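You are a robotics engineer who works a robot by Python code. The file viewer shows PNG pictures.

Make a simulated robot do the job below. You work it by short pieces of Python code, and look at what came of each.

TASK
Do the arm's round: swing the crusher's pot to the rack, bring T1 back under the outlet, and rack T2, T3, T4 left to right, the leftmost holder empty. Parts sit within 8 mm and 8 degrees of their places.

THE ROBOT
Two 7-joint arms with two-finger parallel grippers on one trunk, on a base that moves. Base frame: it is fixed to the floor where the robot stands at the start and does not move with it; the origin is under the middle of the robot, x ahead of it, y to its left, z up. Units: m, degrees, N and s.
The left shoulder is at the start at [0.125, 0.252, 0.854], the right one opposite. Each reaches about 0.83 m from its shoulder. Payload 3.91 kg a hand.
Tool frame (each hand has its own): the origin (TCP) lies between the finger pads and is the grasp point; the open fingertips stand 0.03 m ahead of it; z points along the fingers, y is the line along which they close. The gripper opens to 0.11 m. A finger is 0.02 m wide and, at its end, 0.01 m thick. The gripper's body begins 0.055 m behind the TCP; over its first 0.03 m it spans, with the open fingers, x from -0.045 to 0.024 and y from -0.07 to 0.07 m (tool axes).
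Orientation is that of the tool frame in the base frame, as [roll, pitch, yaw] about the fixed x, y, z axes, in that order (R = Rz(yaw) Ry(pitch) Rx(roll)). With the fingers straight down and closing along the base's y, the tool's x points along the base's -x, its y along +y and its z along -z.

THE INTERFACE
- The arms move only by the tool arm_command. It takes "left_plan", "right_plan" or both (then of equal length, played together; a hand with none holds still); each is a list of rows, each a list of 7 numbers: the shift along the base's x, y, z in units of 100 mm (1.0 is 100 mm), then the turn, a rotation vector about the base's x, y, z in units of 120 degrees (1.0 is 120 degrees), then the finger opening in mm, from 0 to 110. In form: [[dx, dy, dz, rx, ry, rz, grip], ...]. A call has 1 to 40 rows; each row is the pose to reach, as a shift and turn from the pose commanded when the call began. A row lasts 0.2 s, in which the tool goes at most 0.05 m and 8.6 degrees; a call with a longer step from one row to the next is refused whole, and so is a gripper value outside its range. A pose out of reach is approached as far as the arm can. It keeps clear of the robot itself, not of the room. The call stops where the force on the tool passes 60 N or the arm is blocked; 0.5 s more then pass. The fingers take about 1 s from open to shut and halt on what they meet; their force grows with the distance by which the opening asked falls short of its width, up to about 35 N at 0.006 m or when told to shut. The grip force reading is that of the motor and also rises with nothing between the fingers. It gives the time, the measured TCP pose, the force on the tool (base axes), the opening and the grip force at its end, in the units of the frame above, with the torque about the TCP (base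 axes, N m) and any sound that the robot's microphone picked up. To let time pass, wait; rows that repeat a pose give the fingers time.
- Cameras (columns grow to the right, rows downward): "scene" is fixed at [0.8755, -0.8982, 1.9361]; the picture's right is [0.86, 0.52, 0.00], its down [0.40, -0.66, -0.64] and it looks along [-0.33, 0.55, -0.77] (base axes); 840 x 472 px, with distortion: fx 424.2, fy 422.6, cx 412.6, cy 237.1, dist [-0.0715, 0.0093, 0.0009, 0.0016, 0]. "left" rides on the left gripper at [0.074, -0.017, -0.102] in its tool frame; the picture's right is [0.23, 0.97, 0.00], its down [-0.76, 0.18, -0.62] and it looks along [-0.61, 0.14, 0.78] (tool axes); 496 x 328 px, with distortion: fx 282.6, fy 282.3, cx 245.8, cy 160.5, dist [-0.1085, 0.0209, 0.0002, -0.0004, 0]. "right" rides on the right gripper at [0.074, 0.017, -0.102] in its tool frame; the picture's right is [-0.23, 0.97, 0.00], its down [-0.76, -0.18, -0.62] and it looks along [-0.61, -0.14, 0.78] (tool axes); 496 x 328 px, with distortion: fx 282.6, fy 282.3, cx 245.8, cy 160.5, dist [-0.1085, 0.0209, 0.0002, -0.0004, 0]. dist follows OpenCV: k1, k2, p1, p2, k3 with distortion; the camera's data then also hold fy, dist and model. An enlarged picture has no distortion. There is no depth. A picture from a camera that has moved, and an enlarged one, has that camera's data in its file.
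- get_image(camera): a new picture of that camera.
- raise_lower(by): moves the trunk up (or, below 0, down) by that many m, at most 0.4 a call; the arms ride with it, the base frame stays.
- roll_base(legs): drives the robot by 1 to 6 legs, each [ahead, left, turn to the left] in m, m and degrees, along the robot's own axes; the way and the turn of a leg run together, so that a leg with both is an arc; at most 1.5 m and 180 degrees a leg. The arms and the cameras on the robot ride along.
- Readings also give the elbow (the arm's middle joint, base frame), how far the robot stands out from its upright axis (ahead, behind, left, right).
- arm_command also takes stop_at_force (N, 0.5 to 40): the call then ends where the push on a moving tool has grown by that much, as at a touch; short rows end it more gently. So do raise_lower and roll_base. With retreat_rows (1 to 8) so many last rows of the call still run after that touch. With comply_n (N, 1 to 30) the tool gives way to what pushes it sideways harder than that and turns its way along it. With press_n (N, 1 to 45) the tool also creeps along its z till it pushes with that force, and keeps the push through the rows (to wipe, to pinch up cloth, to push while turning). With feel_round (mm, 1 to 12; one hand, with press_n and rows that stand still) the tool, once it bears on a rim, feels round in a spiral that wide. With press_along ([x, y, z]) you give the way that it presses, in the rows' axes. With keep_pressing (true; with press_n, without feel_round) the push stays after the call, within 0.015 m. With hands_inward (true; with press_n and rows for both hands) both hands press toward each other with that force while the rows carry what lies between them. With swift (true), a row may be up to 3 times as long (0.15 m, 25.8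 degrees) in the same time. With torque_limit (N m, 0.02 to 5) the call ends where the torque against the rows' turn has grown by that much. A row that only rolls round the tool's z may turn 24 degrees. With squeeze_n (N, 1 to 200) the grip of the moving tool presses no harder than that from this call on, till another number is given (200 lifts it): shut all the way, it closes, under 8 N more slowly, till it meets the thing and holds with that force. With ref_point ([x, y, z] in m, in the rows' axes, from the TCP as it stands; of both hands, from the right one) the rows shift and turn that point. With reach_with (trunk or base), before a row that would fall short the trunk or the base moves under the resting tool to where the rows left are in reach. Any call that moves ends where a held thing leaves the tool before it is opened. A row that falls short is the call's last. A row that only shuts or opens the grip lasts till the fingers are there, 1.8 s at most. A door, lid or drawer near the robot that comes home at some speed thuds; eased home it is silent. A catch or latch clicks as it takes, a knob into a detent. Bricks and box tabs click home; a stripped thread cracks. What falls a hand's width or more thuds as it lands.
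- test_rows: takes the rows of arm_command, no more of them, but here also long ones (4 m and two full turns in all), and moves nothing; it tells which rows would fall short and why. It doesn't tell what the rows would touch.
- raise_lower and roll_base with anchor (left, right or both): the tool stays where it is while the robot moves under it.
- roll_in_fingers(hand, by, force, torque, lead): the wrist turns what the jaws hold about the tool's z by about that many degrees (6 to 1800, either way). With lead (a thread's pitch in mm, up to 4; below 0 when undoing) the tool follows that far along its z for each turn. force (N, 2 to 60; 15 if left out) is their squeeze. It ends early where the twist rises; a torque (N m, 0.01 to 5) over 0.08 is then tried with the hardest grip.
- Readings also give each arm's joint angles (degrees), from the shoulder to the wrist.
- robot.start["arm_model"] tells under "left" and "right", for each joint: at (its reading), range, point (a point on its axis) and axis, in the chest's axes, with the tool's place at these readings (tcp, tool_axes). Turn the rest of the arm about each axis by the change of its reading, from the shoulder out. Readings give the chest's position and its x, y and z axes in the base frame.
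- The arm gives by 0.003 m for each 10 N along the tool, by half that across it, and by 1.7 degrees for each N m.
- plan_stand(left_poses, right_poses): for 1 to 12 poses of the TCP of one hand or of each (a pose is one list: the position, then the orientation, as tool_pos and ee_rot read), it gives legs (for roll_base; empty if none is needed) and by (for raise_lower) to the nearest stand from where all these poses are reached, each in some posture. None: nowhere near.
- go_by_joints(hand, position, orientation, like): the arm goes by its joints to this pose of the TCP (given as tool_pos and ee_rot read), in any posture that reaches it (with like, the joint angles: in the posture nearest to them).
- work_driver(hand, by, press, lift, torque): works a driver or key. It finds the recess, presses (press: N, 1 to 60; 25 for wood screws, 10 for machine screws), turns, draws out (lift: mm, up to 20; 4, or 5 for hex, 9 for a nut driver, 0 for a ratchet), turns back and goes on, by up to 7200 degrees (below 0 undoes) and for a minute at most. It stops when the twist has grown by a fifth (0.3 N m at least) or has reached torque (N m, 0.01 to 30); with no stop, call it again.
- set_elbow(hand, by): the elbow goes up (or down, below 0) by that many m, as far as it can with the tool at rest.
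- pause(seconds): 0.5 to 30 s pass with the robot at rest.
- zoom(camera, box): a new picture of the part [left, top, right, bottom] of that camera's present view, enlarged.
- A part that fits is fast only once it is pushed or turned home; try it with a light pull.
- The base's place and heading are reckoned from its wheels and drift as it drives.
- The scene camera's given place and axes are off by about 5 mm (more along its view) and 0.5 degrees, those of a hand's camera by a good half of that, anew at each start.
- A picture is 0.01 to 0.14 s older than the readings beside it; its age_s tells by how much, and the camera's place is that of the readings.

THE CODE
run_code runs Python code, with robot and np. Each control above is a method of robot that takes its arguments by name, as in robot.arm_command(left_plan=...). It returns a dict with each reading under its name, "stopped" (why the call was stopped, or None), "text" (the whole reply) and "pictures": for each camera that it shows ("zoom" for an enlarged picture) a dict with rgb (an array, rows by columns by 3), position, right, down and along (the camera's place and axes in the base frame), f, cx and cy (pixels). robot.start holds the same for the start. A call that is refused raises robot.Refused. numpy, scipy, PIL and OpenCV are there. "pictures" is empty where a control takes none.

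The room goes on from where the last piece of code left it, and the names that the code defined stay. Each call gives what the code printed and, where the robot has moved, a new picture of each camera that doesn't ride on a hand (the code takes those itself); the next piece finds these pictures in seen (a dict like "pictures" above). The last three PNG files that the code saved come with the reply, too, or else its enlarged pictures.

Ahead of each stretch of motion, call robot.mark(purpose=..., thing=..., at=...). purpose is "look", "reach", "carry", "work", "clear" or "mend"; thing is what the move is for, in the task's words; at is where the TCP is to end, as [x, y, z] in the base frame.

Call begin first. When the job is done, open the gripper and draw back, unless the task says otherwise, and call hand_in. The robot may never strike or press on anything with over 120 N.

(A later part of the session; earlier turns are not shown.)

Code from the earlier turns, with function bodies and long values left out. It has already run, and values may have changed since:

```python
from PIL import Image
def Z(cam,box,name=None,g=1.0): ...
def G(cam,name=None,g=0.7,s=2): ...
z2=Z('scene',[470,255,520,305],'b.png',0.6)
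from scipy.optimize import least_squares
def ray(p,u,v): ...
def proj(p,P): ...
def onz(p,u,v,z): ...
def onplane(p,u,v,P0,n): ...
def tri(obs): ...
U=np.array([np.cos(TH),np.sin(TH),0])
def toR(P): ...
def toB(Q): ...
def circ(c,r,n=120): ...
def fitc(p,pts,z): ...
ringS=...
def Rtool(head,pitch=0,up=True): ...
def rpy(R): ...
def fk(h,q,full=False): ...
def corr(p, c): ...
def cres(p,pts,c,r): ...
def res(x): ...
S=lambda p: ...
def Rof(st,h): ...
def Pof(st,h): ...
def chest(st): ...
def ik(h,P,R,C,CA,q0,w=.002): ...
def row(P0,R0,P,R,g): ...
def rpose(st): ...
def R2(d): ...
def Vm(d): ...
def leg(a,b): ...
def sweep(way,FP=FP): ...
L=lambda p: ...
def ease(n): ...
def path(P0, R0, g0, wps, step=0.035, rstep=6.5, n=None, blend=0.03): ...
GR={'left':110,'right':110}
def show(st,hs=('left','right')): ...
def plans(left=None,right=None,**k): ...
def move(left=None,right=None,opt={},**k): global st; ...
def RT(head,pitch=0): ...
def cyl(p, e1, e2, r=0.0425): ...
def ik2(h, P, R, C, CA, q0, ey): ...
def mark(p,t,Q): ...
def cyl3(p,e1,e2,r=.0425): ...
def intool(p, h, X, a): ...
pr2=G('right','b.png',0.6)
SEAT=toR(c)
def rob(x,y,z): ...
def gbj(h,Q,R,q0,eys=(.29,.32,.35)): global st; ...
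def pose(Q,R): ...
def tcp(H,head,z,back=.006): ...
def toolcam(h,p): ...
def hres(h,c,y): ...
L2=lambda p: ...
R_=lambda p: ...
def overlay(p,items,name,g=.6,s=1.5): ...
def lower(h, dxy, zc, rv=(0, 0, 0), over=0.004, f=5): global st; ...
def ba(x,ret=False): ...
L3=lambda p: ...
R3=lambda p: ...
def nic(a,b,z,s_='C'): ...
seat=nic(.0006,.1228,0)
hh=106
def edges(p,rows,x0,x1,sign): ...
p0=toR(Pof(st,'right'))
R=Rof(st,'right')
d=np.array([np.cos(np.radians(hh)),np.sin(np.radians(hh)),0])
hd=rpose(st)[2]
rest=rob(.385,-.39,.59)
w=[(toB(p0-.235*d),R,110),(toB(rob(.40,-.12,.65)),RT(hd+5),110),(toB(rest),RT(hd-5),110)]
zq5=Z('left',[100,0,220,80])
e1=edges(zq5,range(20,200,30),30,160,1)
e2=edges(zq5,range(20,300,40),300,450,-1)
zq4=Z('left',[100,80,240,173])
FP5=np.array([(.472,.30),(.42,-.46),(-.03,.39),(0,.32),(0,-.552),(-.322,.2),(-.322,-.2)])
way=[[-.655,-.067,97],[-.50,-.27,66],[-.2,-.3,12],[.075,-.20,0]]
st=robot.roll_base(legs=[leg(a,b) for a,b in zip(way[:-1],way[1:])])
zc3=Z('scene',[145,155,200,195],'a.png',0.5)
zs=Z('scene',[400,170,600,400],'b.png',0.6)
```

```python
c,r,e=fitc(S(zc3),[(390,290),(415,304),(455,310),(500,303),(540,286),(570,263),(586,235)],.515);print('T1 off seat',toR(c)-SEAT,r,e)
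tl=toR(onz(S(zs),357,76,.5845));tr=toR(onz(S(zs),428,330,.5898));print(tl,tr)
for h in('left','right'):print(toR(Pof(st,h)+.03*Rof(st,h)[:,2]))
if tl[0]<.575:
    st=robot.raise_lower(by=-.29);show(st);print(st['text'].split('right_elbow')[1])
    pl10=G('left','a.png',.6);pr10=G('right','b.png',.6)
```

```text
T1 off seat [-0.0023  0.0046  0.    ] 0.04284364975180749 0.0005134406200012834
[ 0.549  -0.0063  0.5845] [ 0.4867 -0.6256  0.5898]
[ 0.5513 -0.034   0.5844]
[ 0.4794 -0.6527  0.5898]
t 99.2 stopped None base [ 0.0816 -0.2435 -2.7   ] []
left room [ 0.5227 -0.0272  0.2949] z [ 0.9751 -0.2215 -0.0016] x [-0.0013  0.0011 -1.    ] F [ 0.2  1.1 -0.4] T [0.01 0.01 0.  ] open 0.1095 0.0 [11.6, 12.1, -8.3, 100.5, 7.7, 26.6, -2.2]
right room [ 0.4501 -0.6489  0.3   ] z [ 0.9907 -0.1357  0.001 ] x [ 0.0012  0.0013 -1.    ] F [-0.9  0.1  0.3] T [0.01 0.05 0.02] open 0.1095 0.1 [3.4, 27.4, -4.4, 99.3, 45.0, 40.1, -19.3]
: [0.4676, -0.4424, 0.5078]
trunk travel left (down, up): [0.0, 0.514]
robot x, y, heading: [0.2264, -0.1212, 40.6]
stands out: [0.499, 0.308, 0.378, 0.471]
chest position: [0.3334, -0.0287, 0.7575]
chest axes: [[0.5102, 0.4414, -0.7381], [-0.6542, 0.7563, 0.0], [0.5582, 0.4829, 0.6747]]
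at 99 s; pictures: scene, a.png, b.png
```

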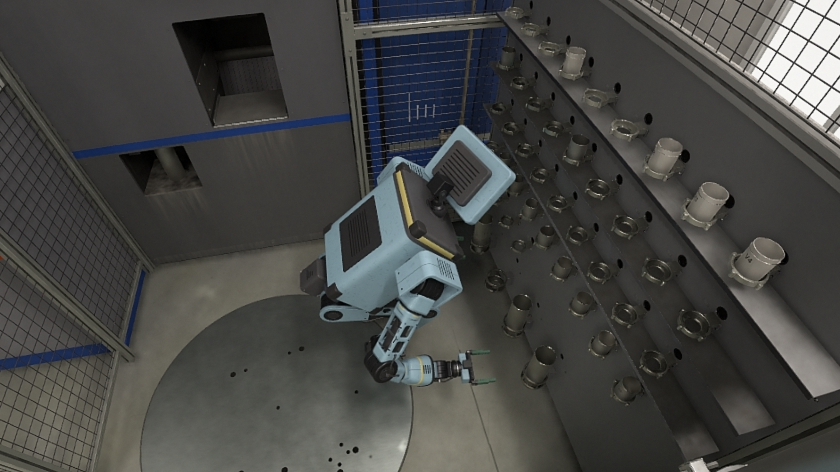

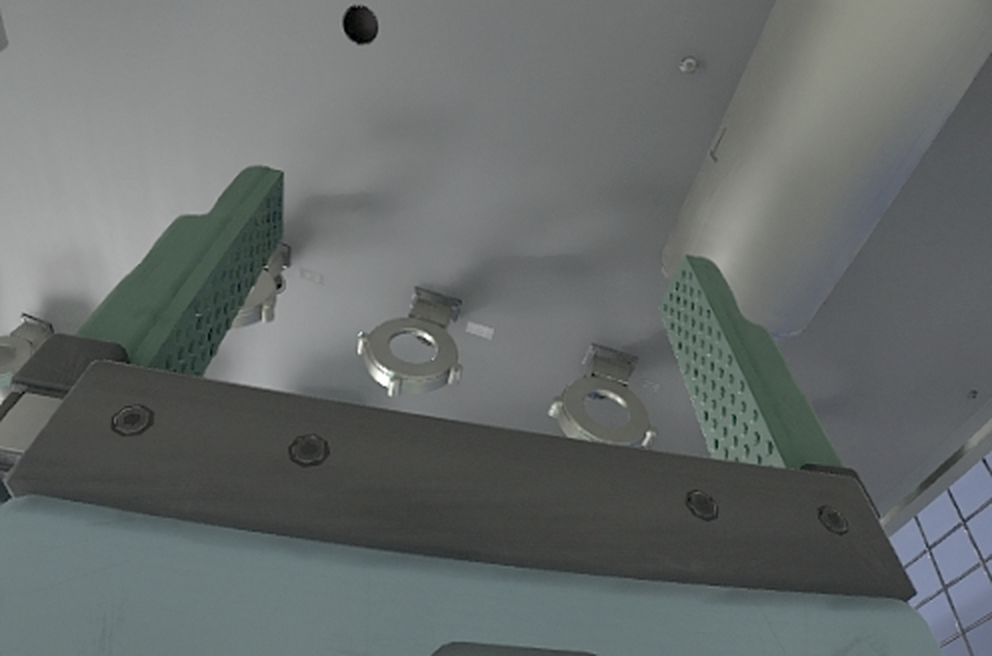

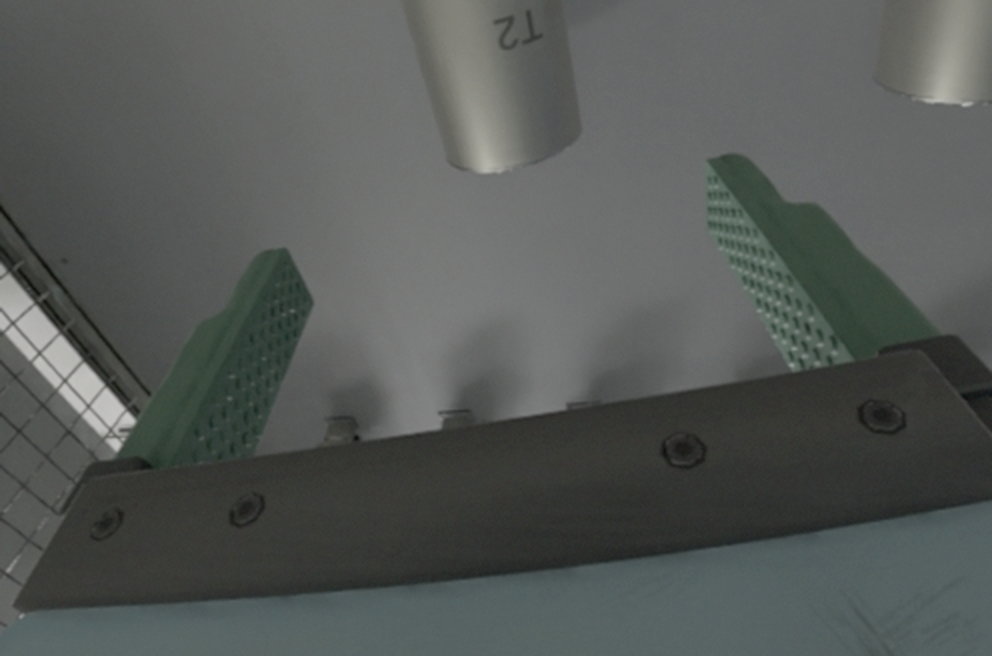

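```python
zt2=Z('right',[175,0,325,100],'a.png',.6)
zt4=Z('left',[320,0,496,170],'b.png',.6)
print('T2',cyl(R3(pr10),[(201.5,2),(222.5,76)],[(281,2),(290.5,62)]))
print('T4',cyl(L3(pl10),[(386,2),(333,120)],[(494,14),(405,158)]))
s=least_squares(lambda x:cres(R3(pr10),[(437,39),(445,45.5),(460,50),(480,52.5),(494,51)],np.r_[x,.3556],.0425),toB([.69,-.43,0])[:2]);print('T3',toR(np.r_[s.x,0]))
print('right fence',[toR(onz(R3(pr2),u/2,v/2,0)) for u,v in[(30,135),(100,220),(170,345),(5,260),(95,385)]])
```

```text
T2 (array([ 0.6921, -0.6814]), array([-17.31, -17.4 ]), array([-3.18, -3.08]))
T4 (array([0.7044, 0.0889]), array([12.33, 12.4 ]), array([27.93, 28.67]))
T3 [ 0.6971 -0.4237  0.    ]
right fence [array([ 0.3523, -1.2518,  0.    ]), array([ 0.4991, -1.2305,  0.    ]), array([ 0.7532, -1.26  ,  0.    ]), array([ 0.5229, -1.4464,  0.    ]), array([ 0.8137, -1.4749,  0.    ])]
at 99 s; pictures: a.png, b.png
```

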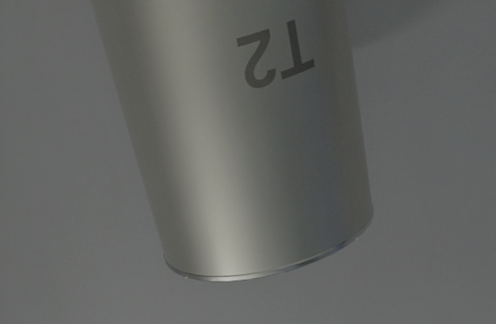

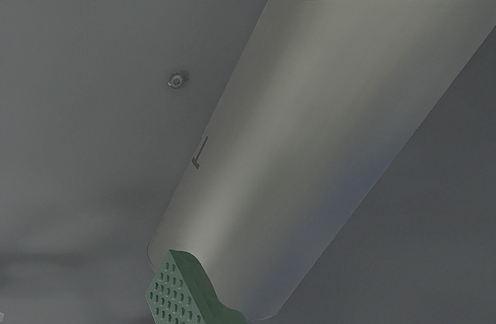

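```python
c2=cyl(R3(zt2),[(91,2),(163,250)],[(344,2),(373,200)]);c4=cyl(L3(zt4),[(265,2),(150,240)],[(494,30),(284,305)]);print(c2,c4)
H4=np.r_[c2[0],0];H1=np.r_[c4[0],0];H2=H1+(H4-H1)/3;print(H2,np.linalg.norm(H4-H1))
hr,hl=-6,8
wr=[(toB(tcp(H4,hr,.298,.10)),RT(hr),110),(toB(tcp(H4,hr,.298)),RT(hr),110)]
wl=[(toB(tcp(H1,hl,.298,.115)),RT(hl),110),(toB(tcp(H1,hl,.298)),RT(hl),110)]
full=wr+[(toB(tcp(H4,hr,.386)),RT(hr),110),(toB([.56,-.60,.39]),RT(10),110),(toB([.56,-.32,.39]),RT(35),110),(toB(tcp(H2,35,.386)),RT(35),110),(toB(tcp(H2,35,.285)),RT(35),110)]
print(robot.test_rows(**plans(right=full,step=.036,blend=.005))['text'])
mark('reach','T2 and T4',tcp(H4,hr,.298))
move(right=wr,left=wl,step=.025)
pl11=G('left','a.png',.6);pr11=G('right','b.png',.6)
```

```text
(array([ 0.689 , -0.6807]), array([-17.42, -17.41]), array([-3.16, -2.95])) (array([0.6901, 0.0857]), array([12.38, 12.32]), array([29.16, 29.01]))
[ 0.6897 -0.1698  0.    ] 0.7664717551480842
every row is in reach
t 102.0 stopped None base [ 0.0816 -0.2435 -2.7   ] []
left room [0.6851 0.0861 0.2976] z [0.99   0.1409 0.001 ] x [ 0.0008  0.0016 -1.    ] F [-0.5  0.3  0.4] T [-0.01  0.01  0.01] open 0.1095 0.0 [36.0, 3.1, 8.0, 85.0, 12.1, 16.3, -7.1]
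right room [ 0.6824 -0.6812  0.2978] z [ 0.994  -0.1097  0.    ] x [-0.  0. -1.] F [-0.1  0.3 -0.2] T [ 0.01 -0.01 -0.03] open 0.1095 0.1 [42.0, 27.4, -10.7, 75.8, 44.6, 23.9, -15.2]
at 102 s; pictures: scene, a.png, b.png
```

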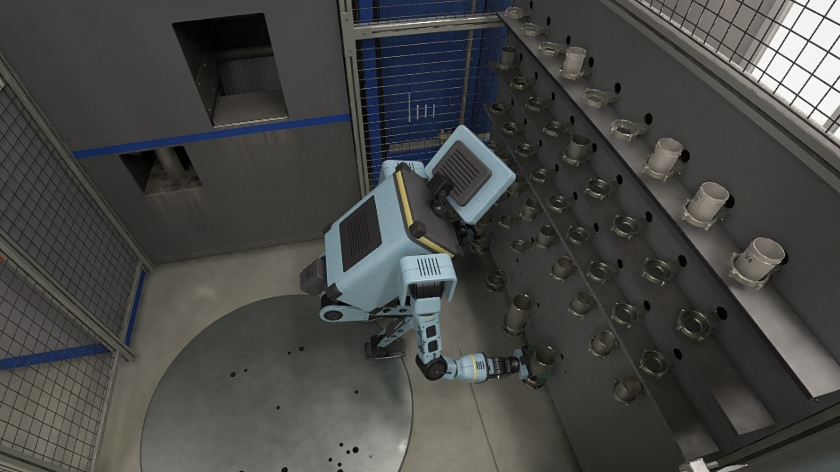

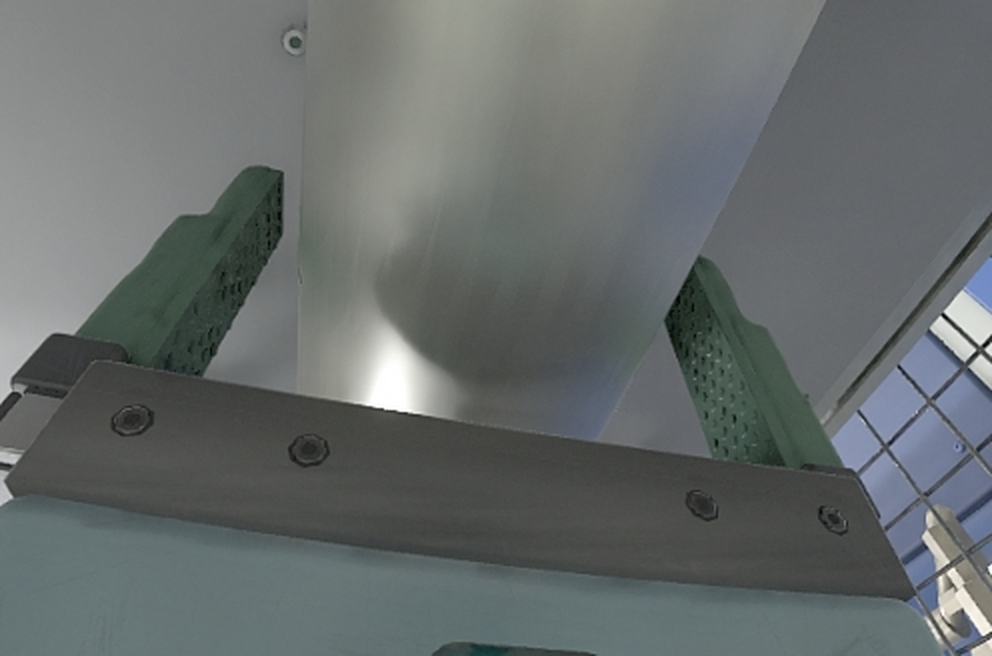

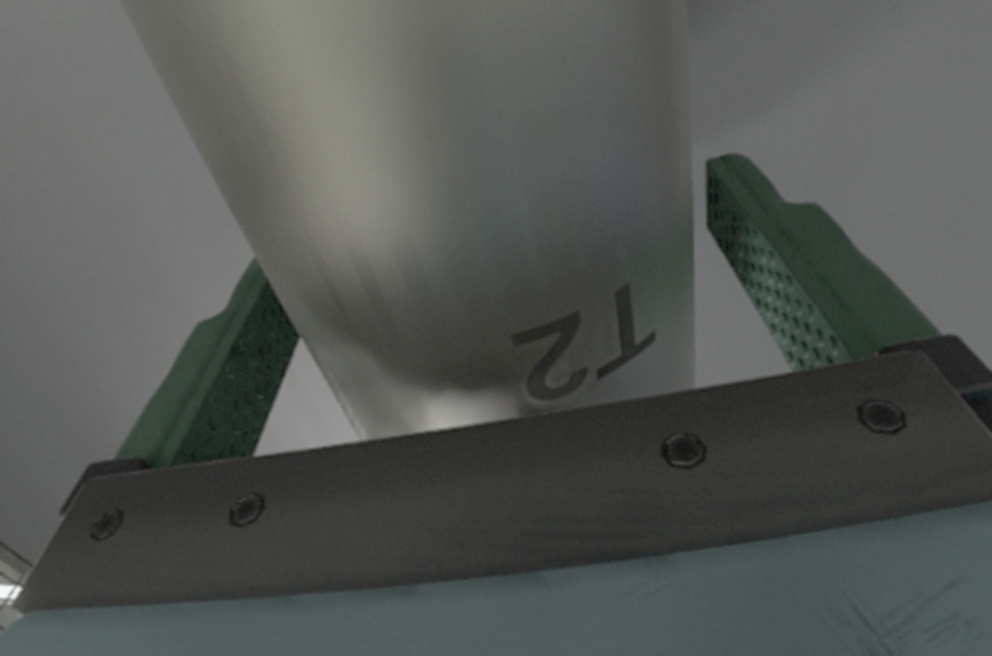

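```python
X4,a4=intool(pl11,'left',*cyl3(L3(pl11),[(153.5,2),(148.5,195)],[(412.5,2),(299,219)]));X2,a2=intool(pr11,'right',*cyl3(R3(pr11),[(61.5,2),(181,218)],[(343.5,2),(347,190)]));print(X4,a4,X2,a2)
E=[toR(onplane(L3(pl10),u/2,v/2,.70*U,U)) for u,v in[(605,410),(414,347)]];print(E)
assert min(e[2] for e in E)>.49 and abs(X4[1])<.004 and abs(X2[1])<.004
d=Rof(st,'left')@np.array([0,X4[1],X4[2]-.007])*10
st=robot.arm_command(left_plan=[[*map(float,d),0,0,0,100],[*map(float,d),0,0,0,70]],right_plan=[[0,0,0,0,0,0,100],[0,0,0,0,0,0,70]]);GR.update(left=70,right=70);show(st)
g4=toR(Pof(st,'left'));g2=toR(Pof(st,'right'))
mark('carry','T2 and T4',tcp(H2,35,.298))
move(left=[(toB(g4+[0,0,.088]),Rof(st,'left'),70)],right=[(toB(g2+[0,0,.088]),Rof(st,'right'),70)],step=.015)
pl12=G('left','a.png',.6);pr12=G('right','b.png',.6);zs=Z('scene',[450,195,590,400],'c.png',.6)
```

```text
[ 0.     -0.0015  0.0098] [-1.      0.0013  0.0118] [0.     0.001  0.0055] [-1.      0.0031  0.0104]
[array([0.7   , 0.0568, 0.4775]), array([ 0.7   , -0.0793,  0.4772])]
Traceback (most recent call last):
  File "code62", line 4, in <module>
    assert min(e[2] for e in E)>.49 and abs(X4[1])<.004 and abs(X2[1])<.004
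           ^^^^^^^^^^^^^^^^^^^^^^^^^^^^^^^^^^^^^^^^^^^^^^^^^^^^^^^^^^^^^^^^
AssertionError
at 102 s; pictures: none, as the robot has not moved
```

```python
d=Rof(st,'left')@np.array([0,X4[1],X4[2]-.008])*10
st=robot.arm_command(left_plan=[[*map(float,d),0,0,0,100],[*map(float,d),0,0,0,70]],right_plan=[[0,0,0,0,0,0,100],[0,0,0,0,0,0,70]]);GR.update(left=70,right=70);show(st)
g4=toR(Pof(st,'left'));g2=toR(Pof(st,'right'))
mark('carry','T2 and T4',tcp(H2,35,.298))
move(left=[(toB(g4+[0,0,.083]),Rof(st,'left'),70)],right=[(toB(g2+[0,0,.083]),Rof(st,'right'),70)],step=.015)
pl12=G('left','a.png',.6);pr12=G('right','b.png',.6);zs=Z('scene',[450,195,590,400],'c.png',.6)
zH4=Z('scene',[505,325,580,395])
```

```text
t 102.7 stopped None base [ 0.0816 -0.2435 -2.7   ] []
left room [0.6851 0.0841 0.297 ] z [0.9903 0.1392 0.0015] x [ 0.0014  0.0011 -1.    ] F [-0.9  0.9 -0.9] T [ 0.   -0.01 -0.07] open 0.0847 34.9 [36.2, 2.9, 7.9, 84.7, 12.0, 16.4, -7.2]
right room [ 0.6826 -0.6806  0.298 ] z [ 0.9942 -0.108   0.    ] x [ 0.  0. -1.] F [0.4 1.8 1.3] T [-0.01 -0.01  0.05] open 0.0847 35.0 [42.0, 27.3, -10.7, 75.9, 44.6, 24.0, -15.3]
t 104.9 stopped None base [ 0.0816 -0.2435 -2.7   ] []
left room [0.6869 0.0847 0.3817] z [ 0.9895  0.1444 -0.0031] x [-0.0033  0.0012 -1.    ] F [-0.3  0.6 -7.6] T [0.01 0.06 0.02] open 0.0847 34.2 [33.1, 0.3, 11.0, 104.1, 11.5, 0.0, -8.6]
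right room [ 0.6815 -0.6795  0.3797] z [ 0.9941 -0.108  -0.0033] x [-0.0032  0.0014 -1.    ] F [-0.4  0.4 -8.4] T [0.01 0.03 0.02] open 0.0847 35.3 [36.3, 22.1, 3.9, 95.3, 46.5, 5.2, -23.8]
at 105 s; pictures: scene, a.png, b.png, c.png
```

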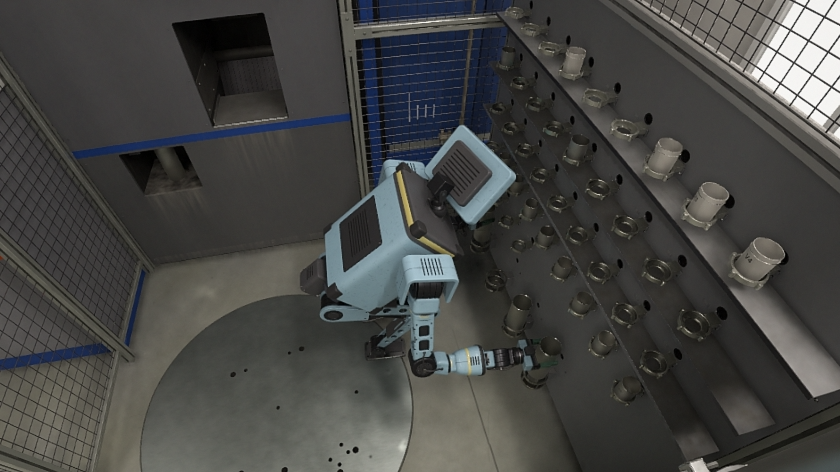

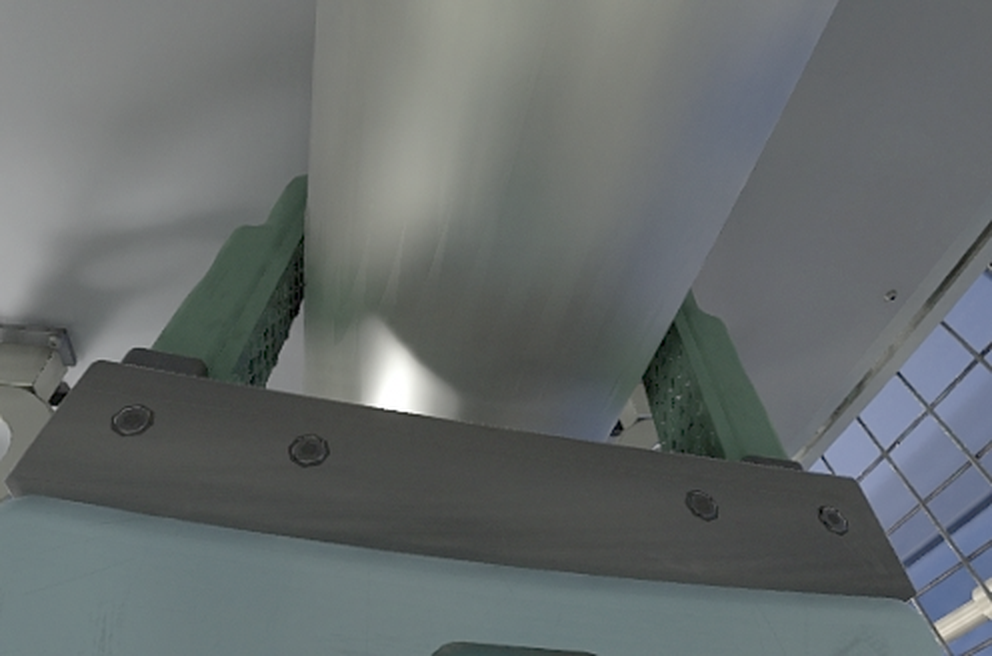

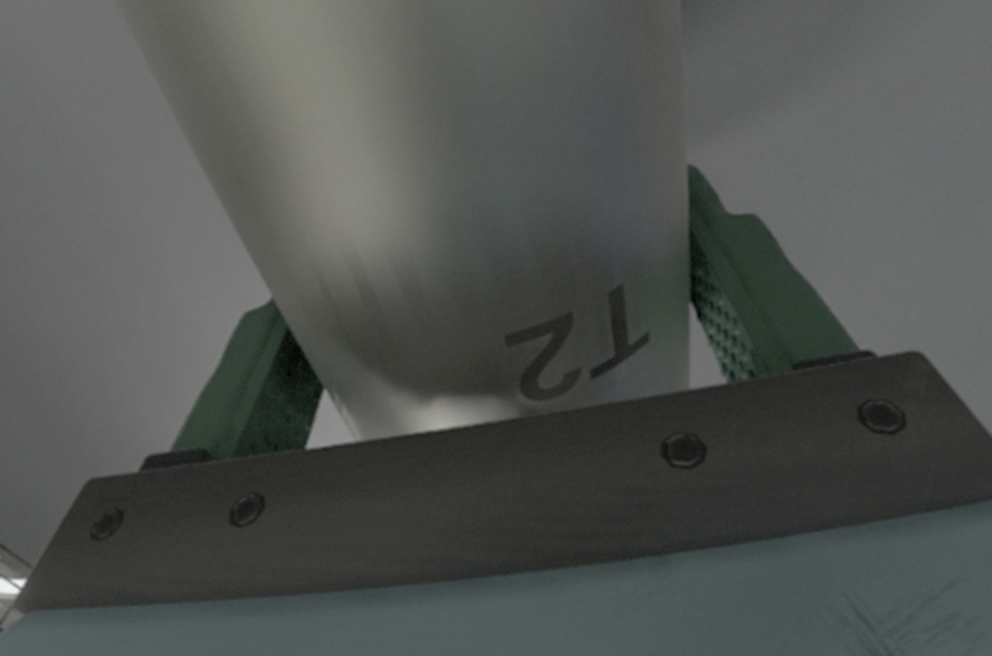

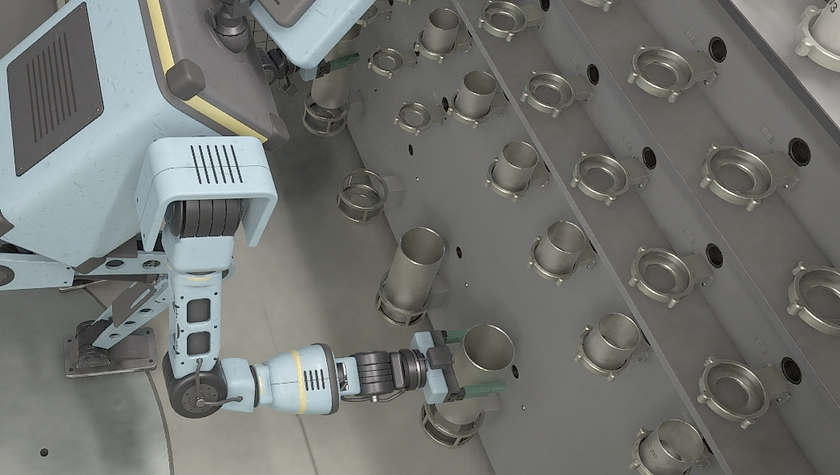

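```python
X4,a4=intool(pl12,'left',*cyl3(L3(pl12),[(158,2),(151,195)],[(417.5,2),(304.5,219)]));X2,a2=intool(pr12,'right',*cyl3(R3(pr12),[(58.5,2),(178,218)],[(340,2),(344.5,190)]));print(X4,a4,X2,a2)
H2=np.array([.6915,-.170,0])
mark('carry','T2',tcp(H2,35,.298,.005))
move(right=[(toB([.555,-.62,.385]),RT(8),70),(toB([.555,-.33,.385]),RT(33),70),(toB(tcp(H2,35,.381,.03)),RT(35),70),(toB(tcp(H2,35,.376,.005)),RT(35),70)],
     left=[(toB([.60,.08,.384]),RT(-5),70),(toB([.54,.02,.384]),RT(-22),70)],step=.03,blend=.06)
zs=Z('scene',[468,235,533,300],'c.png',.6)
```

```text
[0.     0.0002 0.0085] [-1.      0.0037 -0.0049] [ 0.     -0.0002  0.0054] [-1.      0.0003  0.0058]
t 109.6 stopped None base [ 0.0816 -0.2435 -2.7   ] []
left room [0.5387 0.0207 0.3823] z [ 0.9252 -0.3795  0.0035] x [ 0.0032 -0.0013 -1.    ] F [ 0.1 -0.6 -7.7] T [-0.01  0.08 -0.02] open 0.0847 35.1 [7.4, 31.8, -4.9, 116.3, 16.7, 19.0, 4.4]
right room [ 0.688  -0.1754  0.377 ] z [0.8171 0.5764 0.0022] x [ 0.0003  0.0035 -1.    ] F [-0.1  0.4 -7.8] T [-0.02  0.02  0.01] open 0.0847 34.9 [53.7, -3.4, -38.7, 81.3, 30.3, 2.3, -28.9]
at 110 s; pictures: scene, c.png
```

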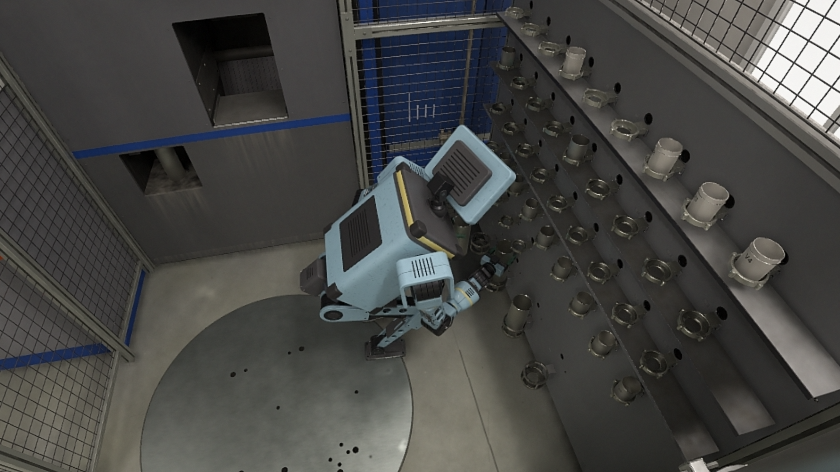

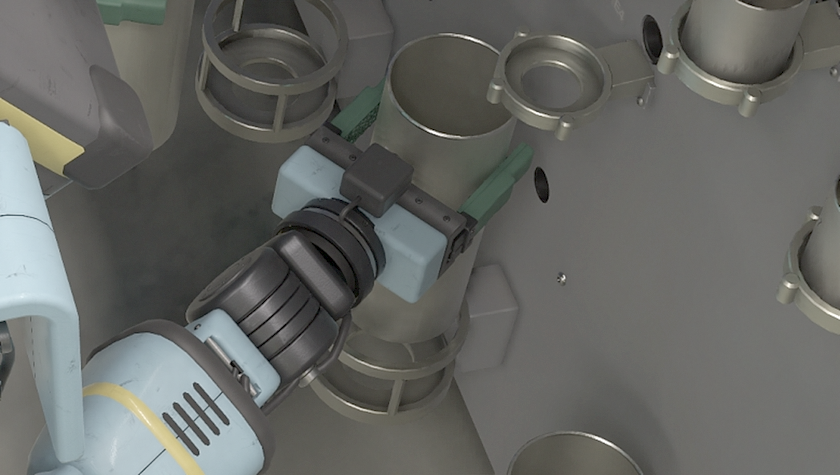

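```python
def fitr(p,pts,z,r):
    c0=fitc(p,pts,z)[0];s=least_squares(lambda x:cres(p,pts,np.r_[x,z],r),c0[:2]);return toR(np.r_[s.x,z]),np.abs(s.fun).max()
print('rim',fitr(S(zs),[(445,33),(410,42),(391,62),(386,82),(398,110),(425,131),(465,139),(500,128),(480,40)],.432,.0423))
print('bottom',fitr(S(zs),[(360,330),(380,339),(405,343),(430,339),(447,329)],.202,.0425))
print('ring',fitr(S(z2),ringS,.187,.0539))
zs2=Z('scene',[478,266,514,294])
overlay(S(zs2),[([.6868,-.1428,.187],.054,'red'),([.6868,-.1428,.187],.046,'red'),([.6868,-.1428,.202],.0425,'lime')],'a.png')
```

```text
rim (array([ 0.6884, -0.145 ,  0.432 ]), np.float64(0.0009018308593929728))
bottom (array([ 0.6892, -0.1416,  0.202 ]), np.float64(0.0005191129629960531))
ring (array([ 0.6868, -0.1426,  0.187 ]), np.float64(0.0019468612953955633))
at 110 s; pictures: a.png
```

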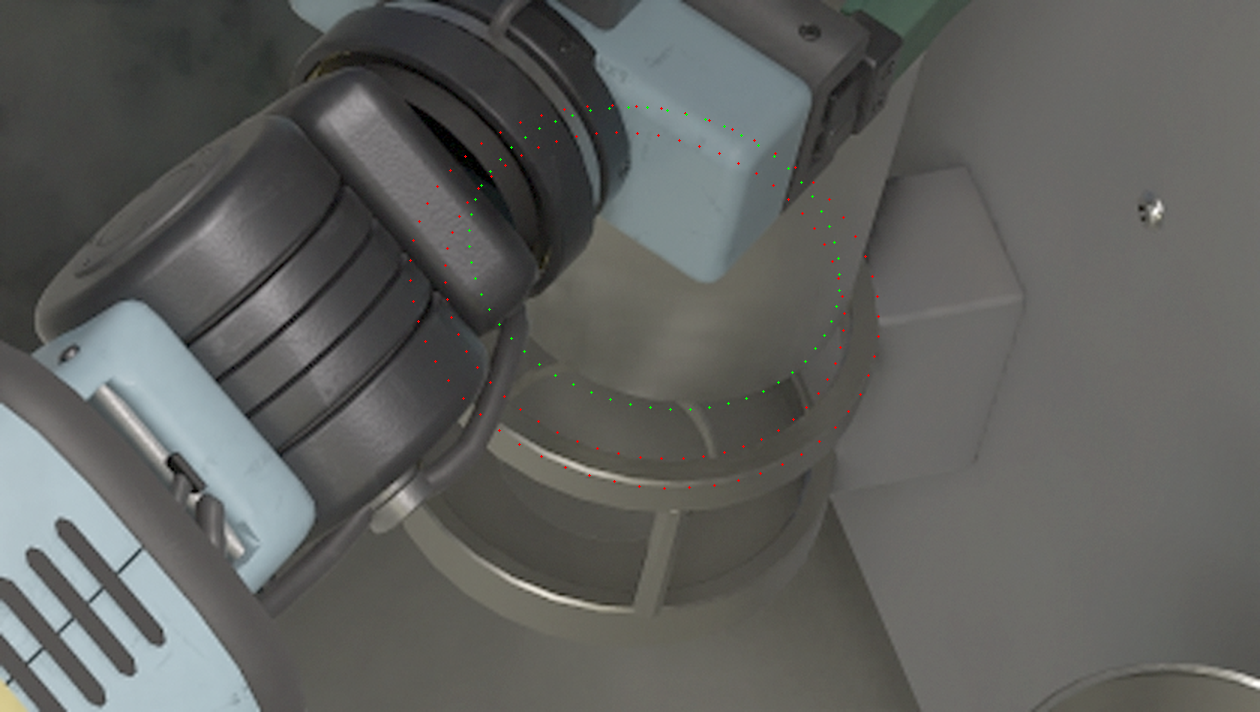

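```python
lower('right',(-.001,0),.298)
zs=Z('scene',[468,235,533,300],'c.png',.6)
```

```text
t 114.5 stopped stopped in row 22 (right hand): the force on the tool changed by as much as was asked; the commanded pose now lies on the row's line, as far along as the tool got base [ 0.0816 -0.2435 -2.7   ] []
right room [ 0.6873 -0.1722  0.2984] z [ 0.8181  0.575  -0.    ] x [-0. -0. -1.] F [ 0.3  0.2 -7.2] T [ 0.04 -0.01 -0.04] open 0.0847 34.9 [61.2, -1.3, -50.1, 61.4, 35.2, 20.3, -23.7]
at 115 s; pictures: scene, c.png
```

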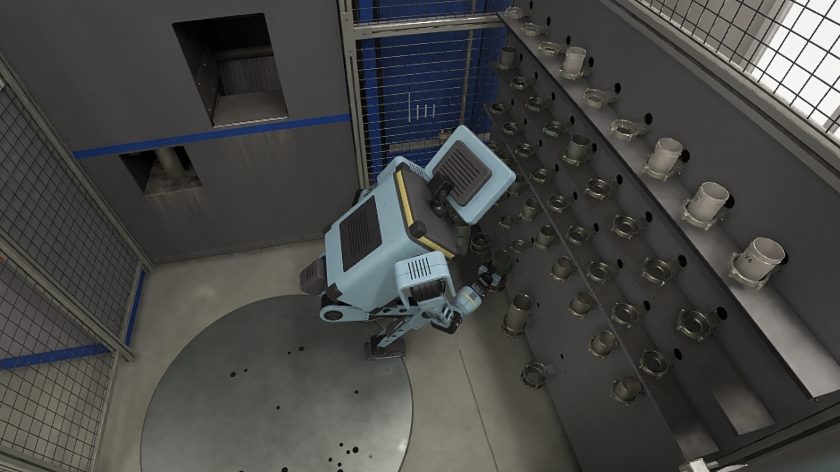

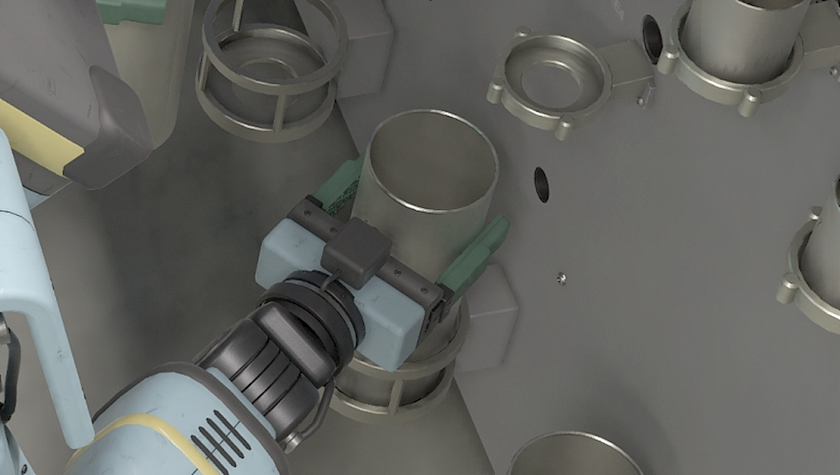

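```python
p0=toR(Pof(st,'right'));R=Rof(st,'right');d=np.array([np.cos(np.radians(35)),np.sin(np.radians(35)),0])
rest=rob(.46,-.15,.315)
w=[(toB(p0-.11*d),R,110),(toB(rest),RT(27),110)]
t=robot.test_rows(**plans(right=w,step=.028))['text'];print(rest,t);assert 'every row' in t
mark('clear','T2',rest)
st=robot.arm_command(right_plan=[[0,0,0,0,0,0,110]]);GR['right']=110
move(right=w,step=.028);print(st['stands out'])
zs=Z('scene',[468,235,533,300],'c.png',.6)
mark('carry','T4',[.68,-.677,.297])
st=robot.roll_base(legs=[leg(rpose(st),[.078,-.635,-2.7])]);show(st)
pl13=G('left','a.png',.6);pr13=G('right','b.png',.6);zs3=Z('scene',[450,290,580,410],'c.png',.6)
```

```text
[ 0.5341 -0.415   0.315 ] every row is in reach
t 118.3 stopped None base [ 0.0816 -0.2435 -2.7   ] []
right room [ 0.5338 -0.4151  0.3152] z [ 0.8894  0.4571 -0.0035] x [-0.0032 -0.0014 -1.    ] F [-0.2 -0.4 -0.5] T [-0.02  0.01  0.02] open 0.1098 0.1 [28.0, 32.6, -35.7, 102.2, 39.5, 24.9, -23.7]
[0.517, 0.308, 0.499, 0.496]
t 122.1 stopped None base [ 0.0829 -0.6421 -1.6   ] []
left room [ 0.5366 -0.3757  0.3826] z [ 0.9291 -0.3697  0.0034] x [ 0.003  -0.0018 -1.    ] F [ 0.1 -0.8 -8. ] T [0.01 0.06 0.06] open 0.0847 34.9 [7.4, 31.8, -4.8, 116.5, 16.8, 18.7, 4.4]
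right room [ 0.5355 -0.8113  0.3132] z [ 0.8846  0.4664 -0.    ] x [-0.  0. -1.] F [ 0.9 -0.4 -0.5] T [-0.01  0.04  0.03] open 0.1098 0.1 [28.1, 32.6, -35.8, 102.1, 39.5, 25.0, -23.7]
at 122 s; pictures: scene, a.png, b.png, c.png
```

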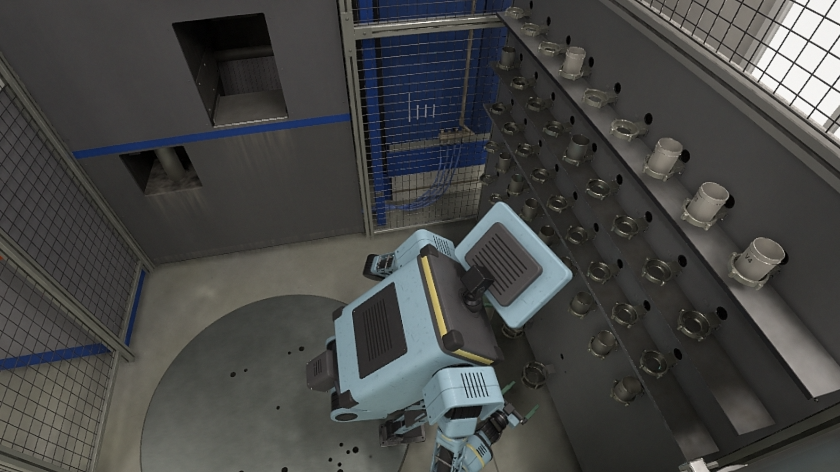

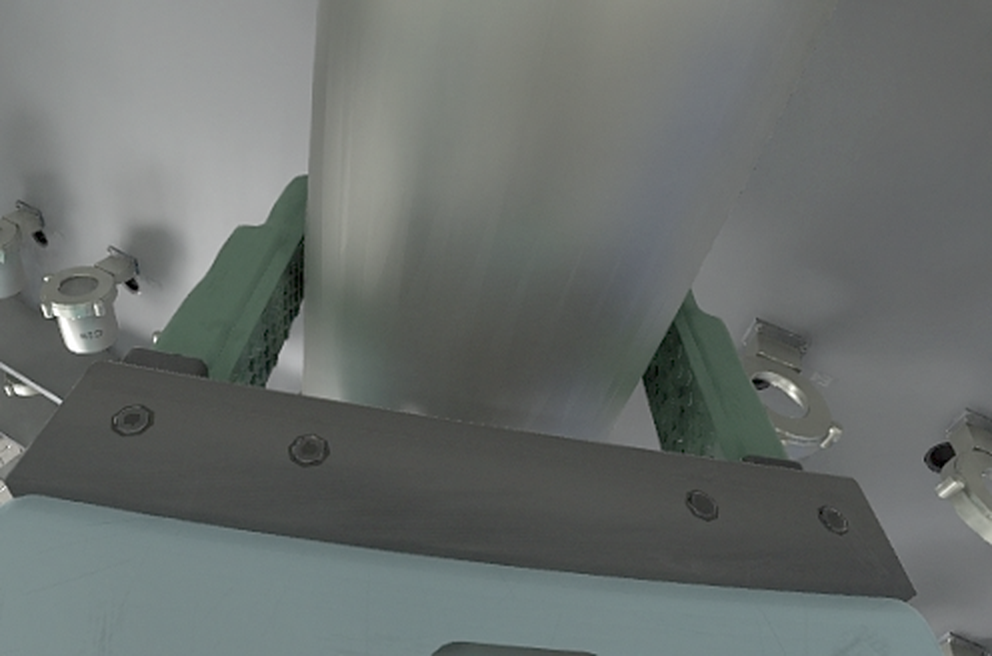

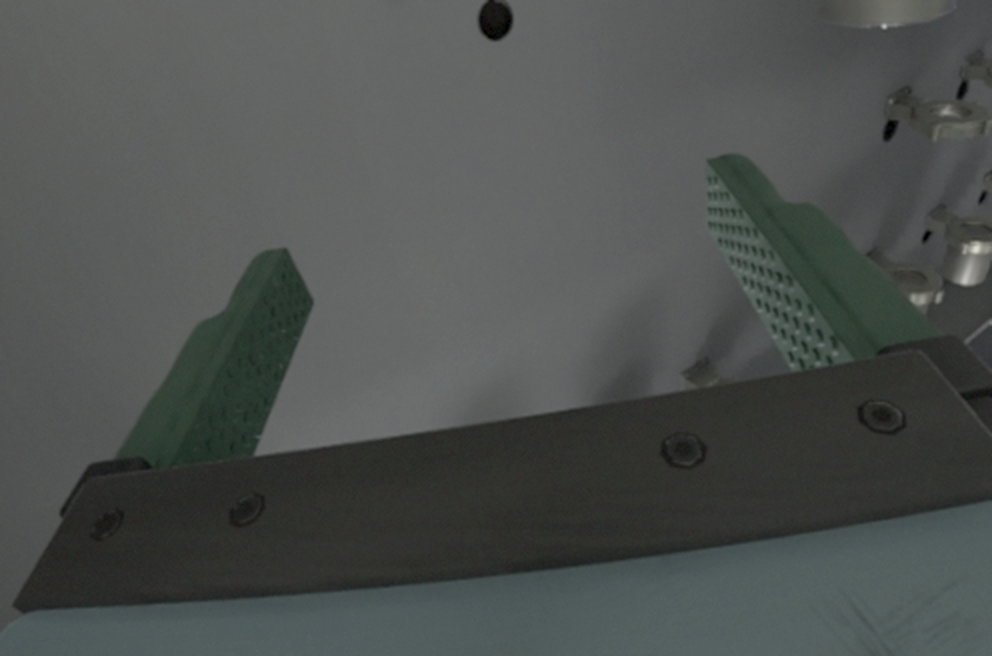

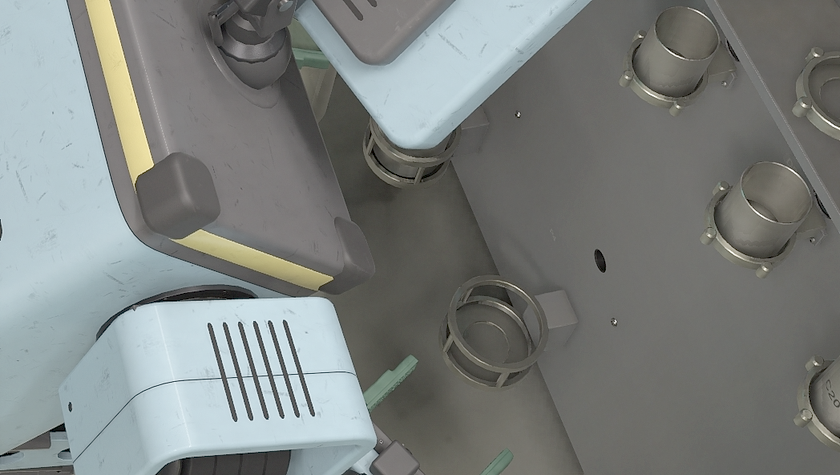

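```python
R=Rof(st,'right');P=Pof(st,'right')
offs=[toR(P+R@[0,sy*.06,.03])-toR(onz(S(zs3),u,v,.3132-.002)) for sy,(u,v) in((1,(412,359.5)),(-1,(508,453)))];print(offs)
zr5=Z('right',[400,0,490,60]);zr6=Z('right',[215,0,285,46])
t3=fitr(R3(pr13),[(411,7),(420,11),(440,13),(460,11.5),(476,5)],.3556,.0425);print('T3',t3)
hole=toR(onplane(R3(pr13),247.3,9.8,(.776+np.mean(offs,0)[0])*U,U));print('hole',hole)
H4=np.array([.6892,-.652,0])+np.mean(offs,0)*[1,1,0];print(H4)
hl=-30
move(left=[(toB([.555,-.56,.384]),RT(-28),70),(toB(tcp(H4,hl,.381,.035)),RT(hl),70),(toB(tcp(H4,hl,.375,.0085)),RT(hl),70)],step=.028,blend=.06)
zs=Z('scene',[505,325,580,395],'c.png',.6);pr14=G('right','b.png',.6)
Image.fromarray((255*(zH4['rgb']/255.)**.6).astype(np.uint8)).save('a.png')
```

```text
[array([-0.0055, -0.0311,  0.002 ]), array([-0.0079, -0.0304,  0.002 ])]
T3 (array([ 0.6906, -0.4233,  0.3556]), np.float64(0.0027286507022899337))
hole [ 0.7693 -0.6851  0.3018]
[ 0.6825 -0.6828  0.    ]
t 126.8 stopped None base [ 0.083  -0.6416 -1.6   ] []
left room [ 0.6754 -0.6796  0.3772] z [ 0.8669 -0.4985  0.0028] x [ 0.0035  0.0003 -1.    ] F [-0.6  0.5 -8.2] T [0.   0.08 0.02] open 0.0847 34.7 [52.4, 8.9, -44.8, 91.4, 94.1, 16.3, -84.3]
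at 127 s; pictures: scene, c.png, b.png, a.png
```

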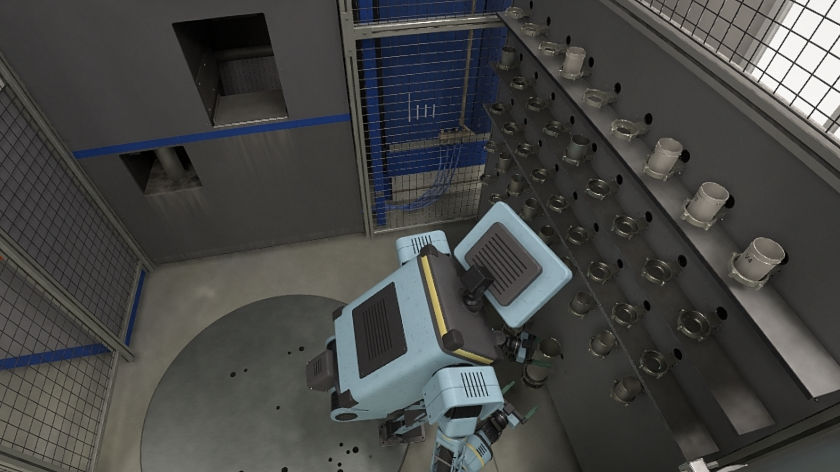

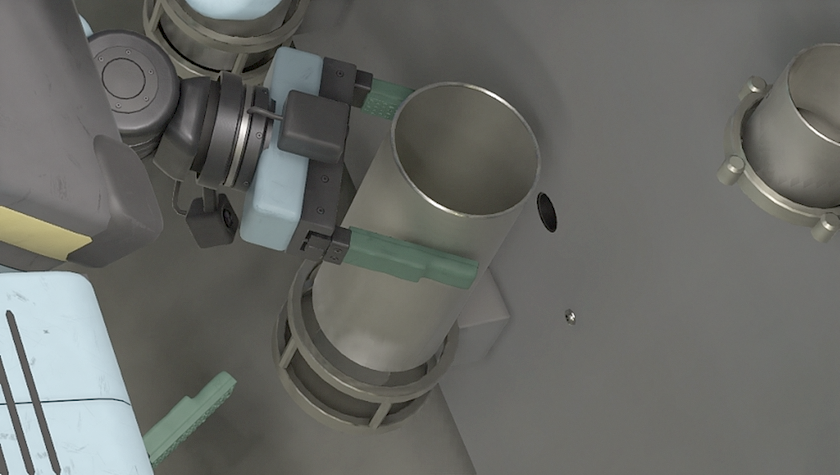

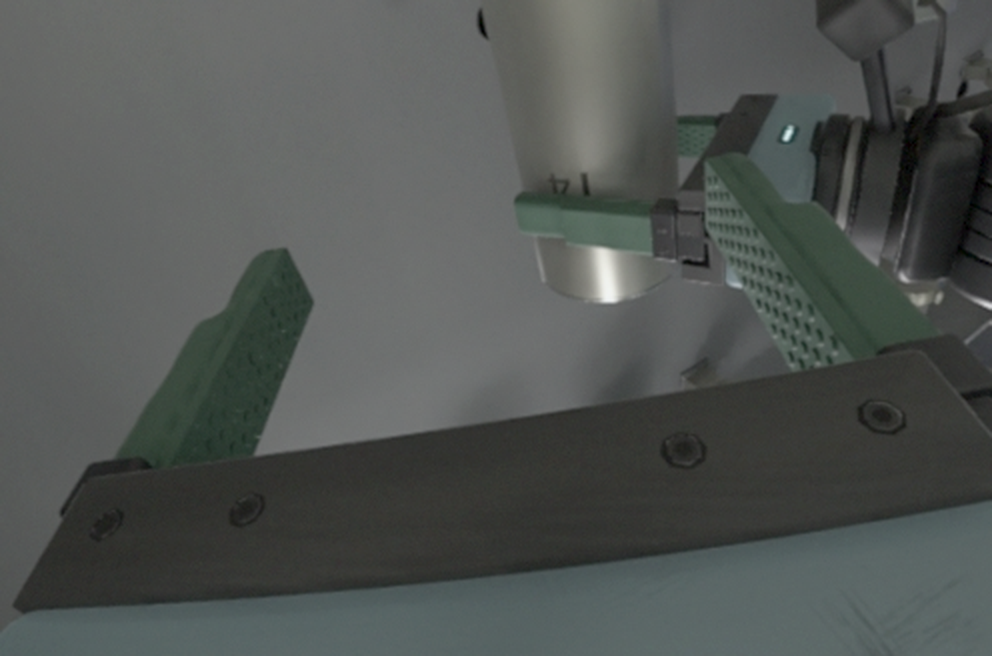

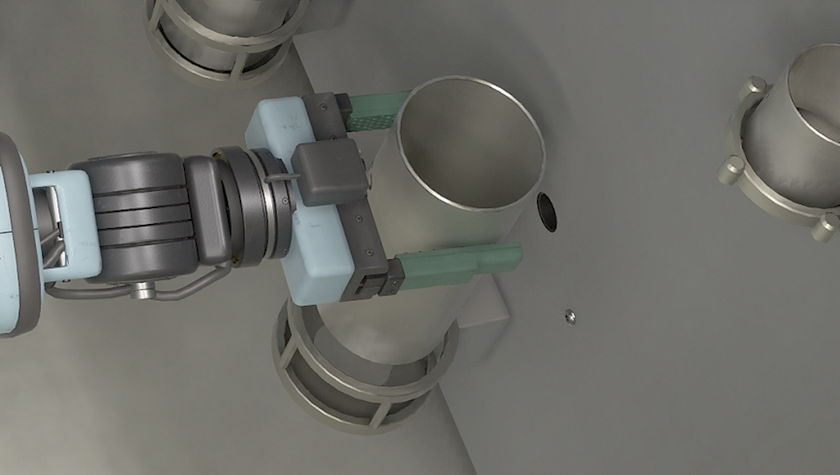

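```python
print('rim',fitr(S(zs),[(450,82),(415,91),(395,115),(392,145),(410,183),(440,208),(480,217),(520,204),(540,168),(527,122),(492,93)],.433,.0423))
print('bottom',fitr(S(zs),[(313,290),(317,320),(335,347),(360,365),(390,372),(420,366),(440,347)],.203,.0425))
print('ring',fitr(S(zs),[(305,260),(290,290),(290,325),(310,362),(345,388),(385,397),(425,388),(452,360),(459,335)],.187,.0539))
print('T2 rim then',fitr(S(zH4),[(456,75),(421,84),(401,108),(398,138),(416,176),(446,201),(486,210),(526,197),(546,161),(533,115),(498,86)],.4347,.0423))
print('T2 bottom then',fitr(S(zH4),[(320,314),(338,342),(365,359),(395,365),(422,359),(443,338)],.2047,.0425))
zs2=Z('scene',[514,358,556,392])
overlay(S(zs2),[([.688,-.653,.187],.054,'red'),([.688,-.653,.187],.046,'red'),([.688,-.653,.203],.0425,'lime')],'a.png')
```

```text
rim (array([ 0.6856, -0.6523,  0.433 ]), np.float64(0.0006414748754891494))
bottom (array([ 0.6877, -0.6527,  0.203 ]), np.float64(0.00017775255322499683))
ring (array([ 0.687 , -0.6518,  0.187 ]), np.float64(0.0011650304606207404))
T2 rim then (array([ 0.6901, -0.6496,  0.4347]), np.float64(0.0007124131784266019))
T2 bottom then (array([ 0.6901, -0.6492,  0.2047]), np.float64(0.0004204818117847717))
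at 127 s; pictures: a.png
```

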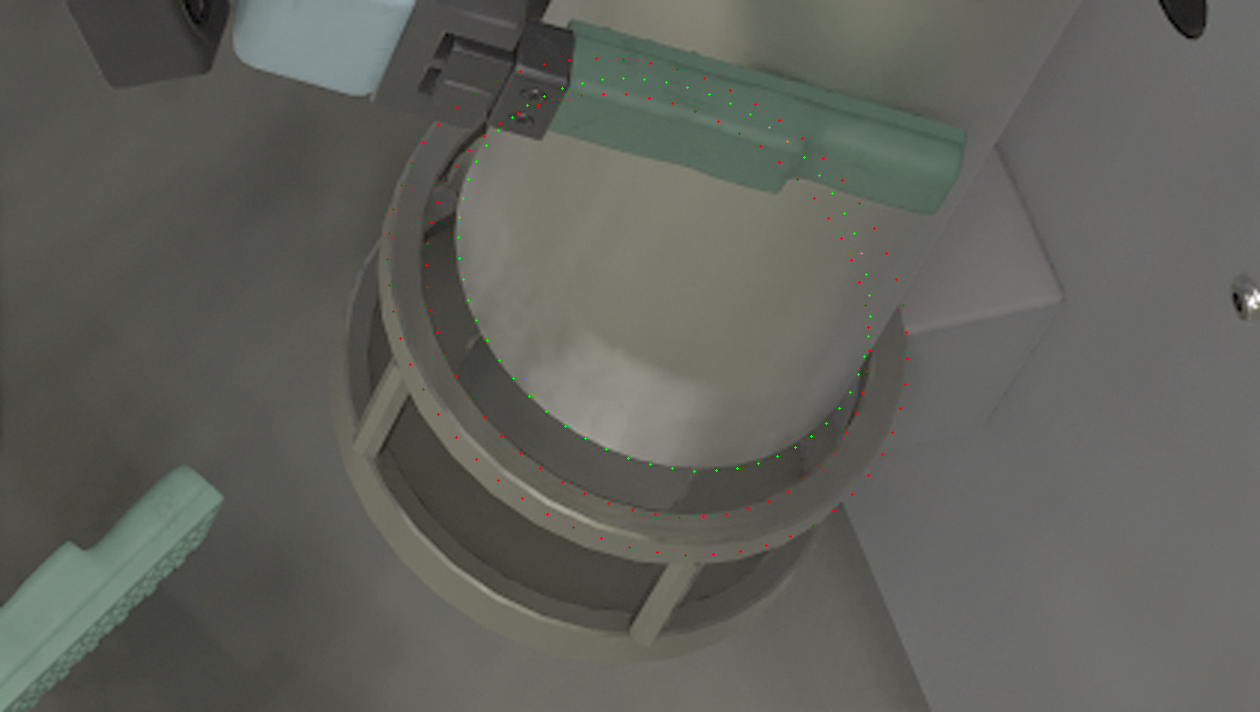

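```python
lower('left',(.002,.002),.297,rv=(0,.3,0))
zs=Z('scene',[505,325,580,395],'c.png',.6)
```

```text
t 131.6 stopped stopped in row 21 (left hand): the force on the tool changed by as much as was asked; the commanded pose now lies on the row's line, as far along as the tool got base [ 0.083  -0.6416 -1.6   ] []
left room [ 0.6758 -0.6745  0.2969] z [ 0.866  -0.5    -0.0069] x [-0.0065  0.0025 -1.    ] F [-0.1 -0.  -5.7] T [ 0.01 -0.06 -0.01] open 0.0847 35.3 [60.2, 10.9, -57.6, 73.2, 71.4, 28.8, -50.2]
at 132 s; pictures: scene, c.png
```

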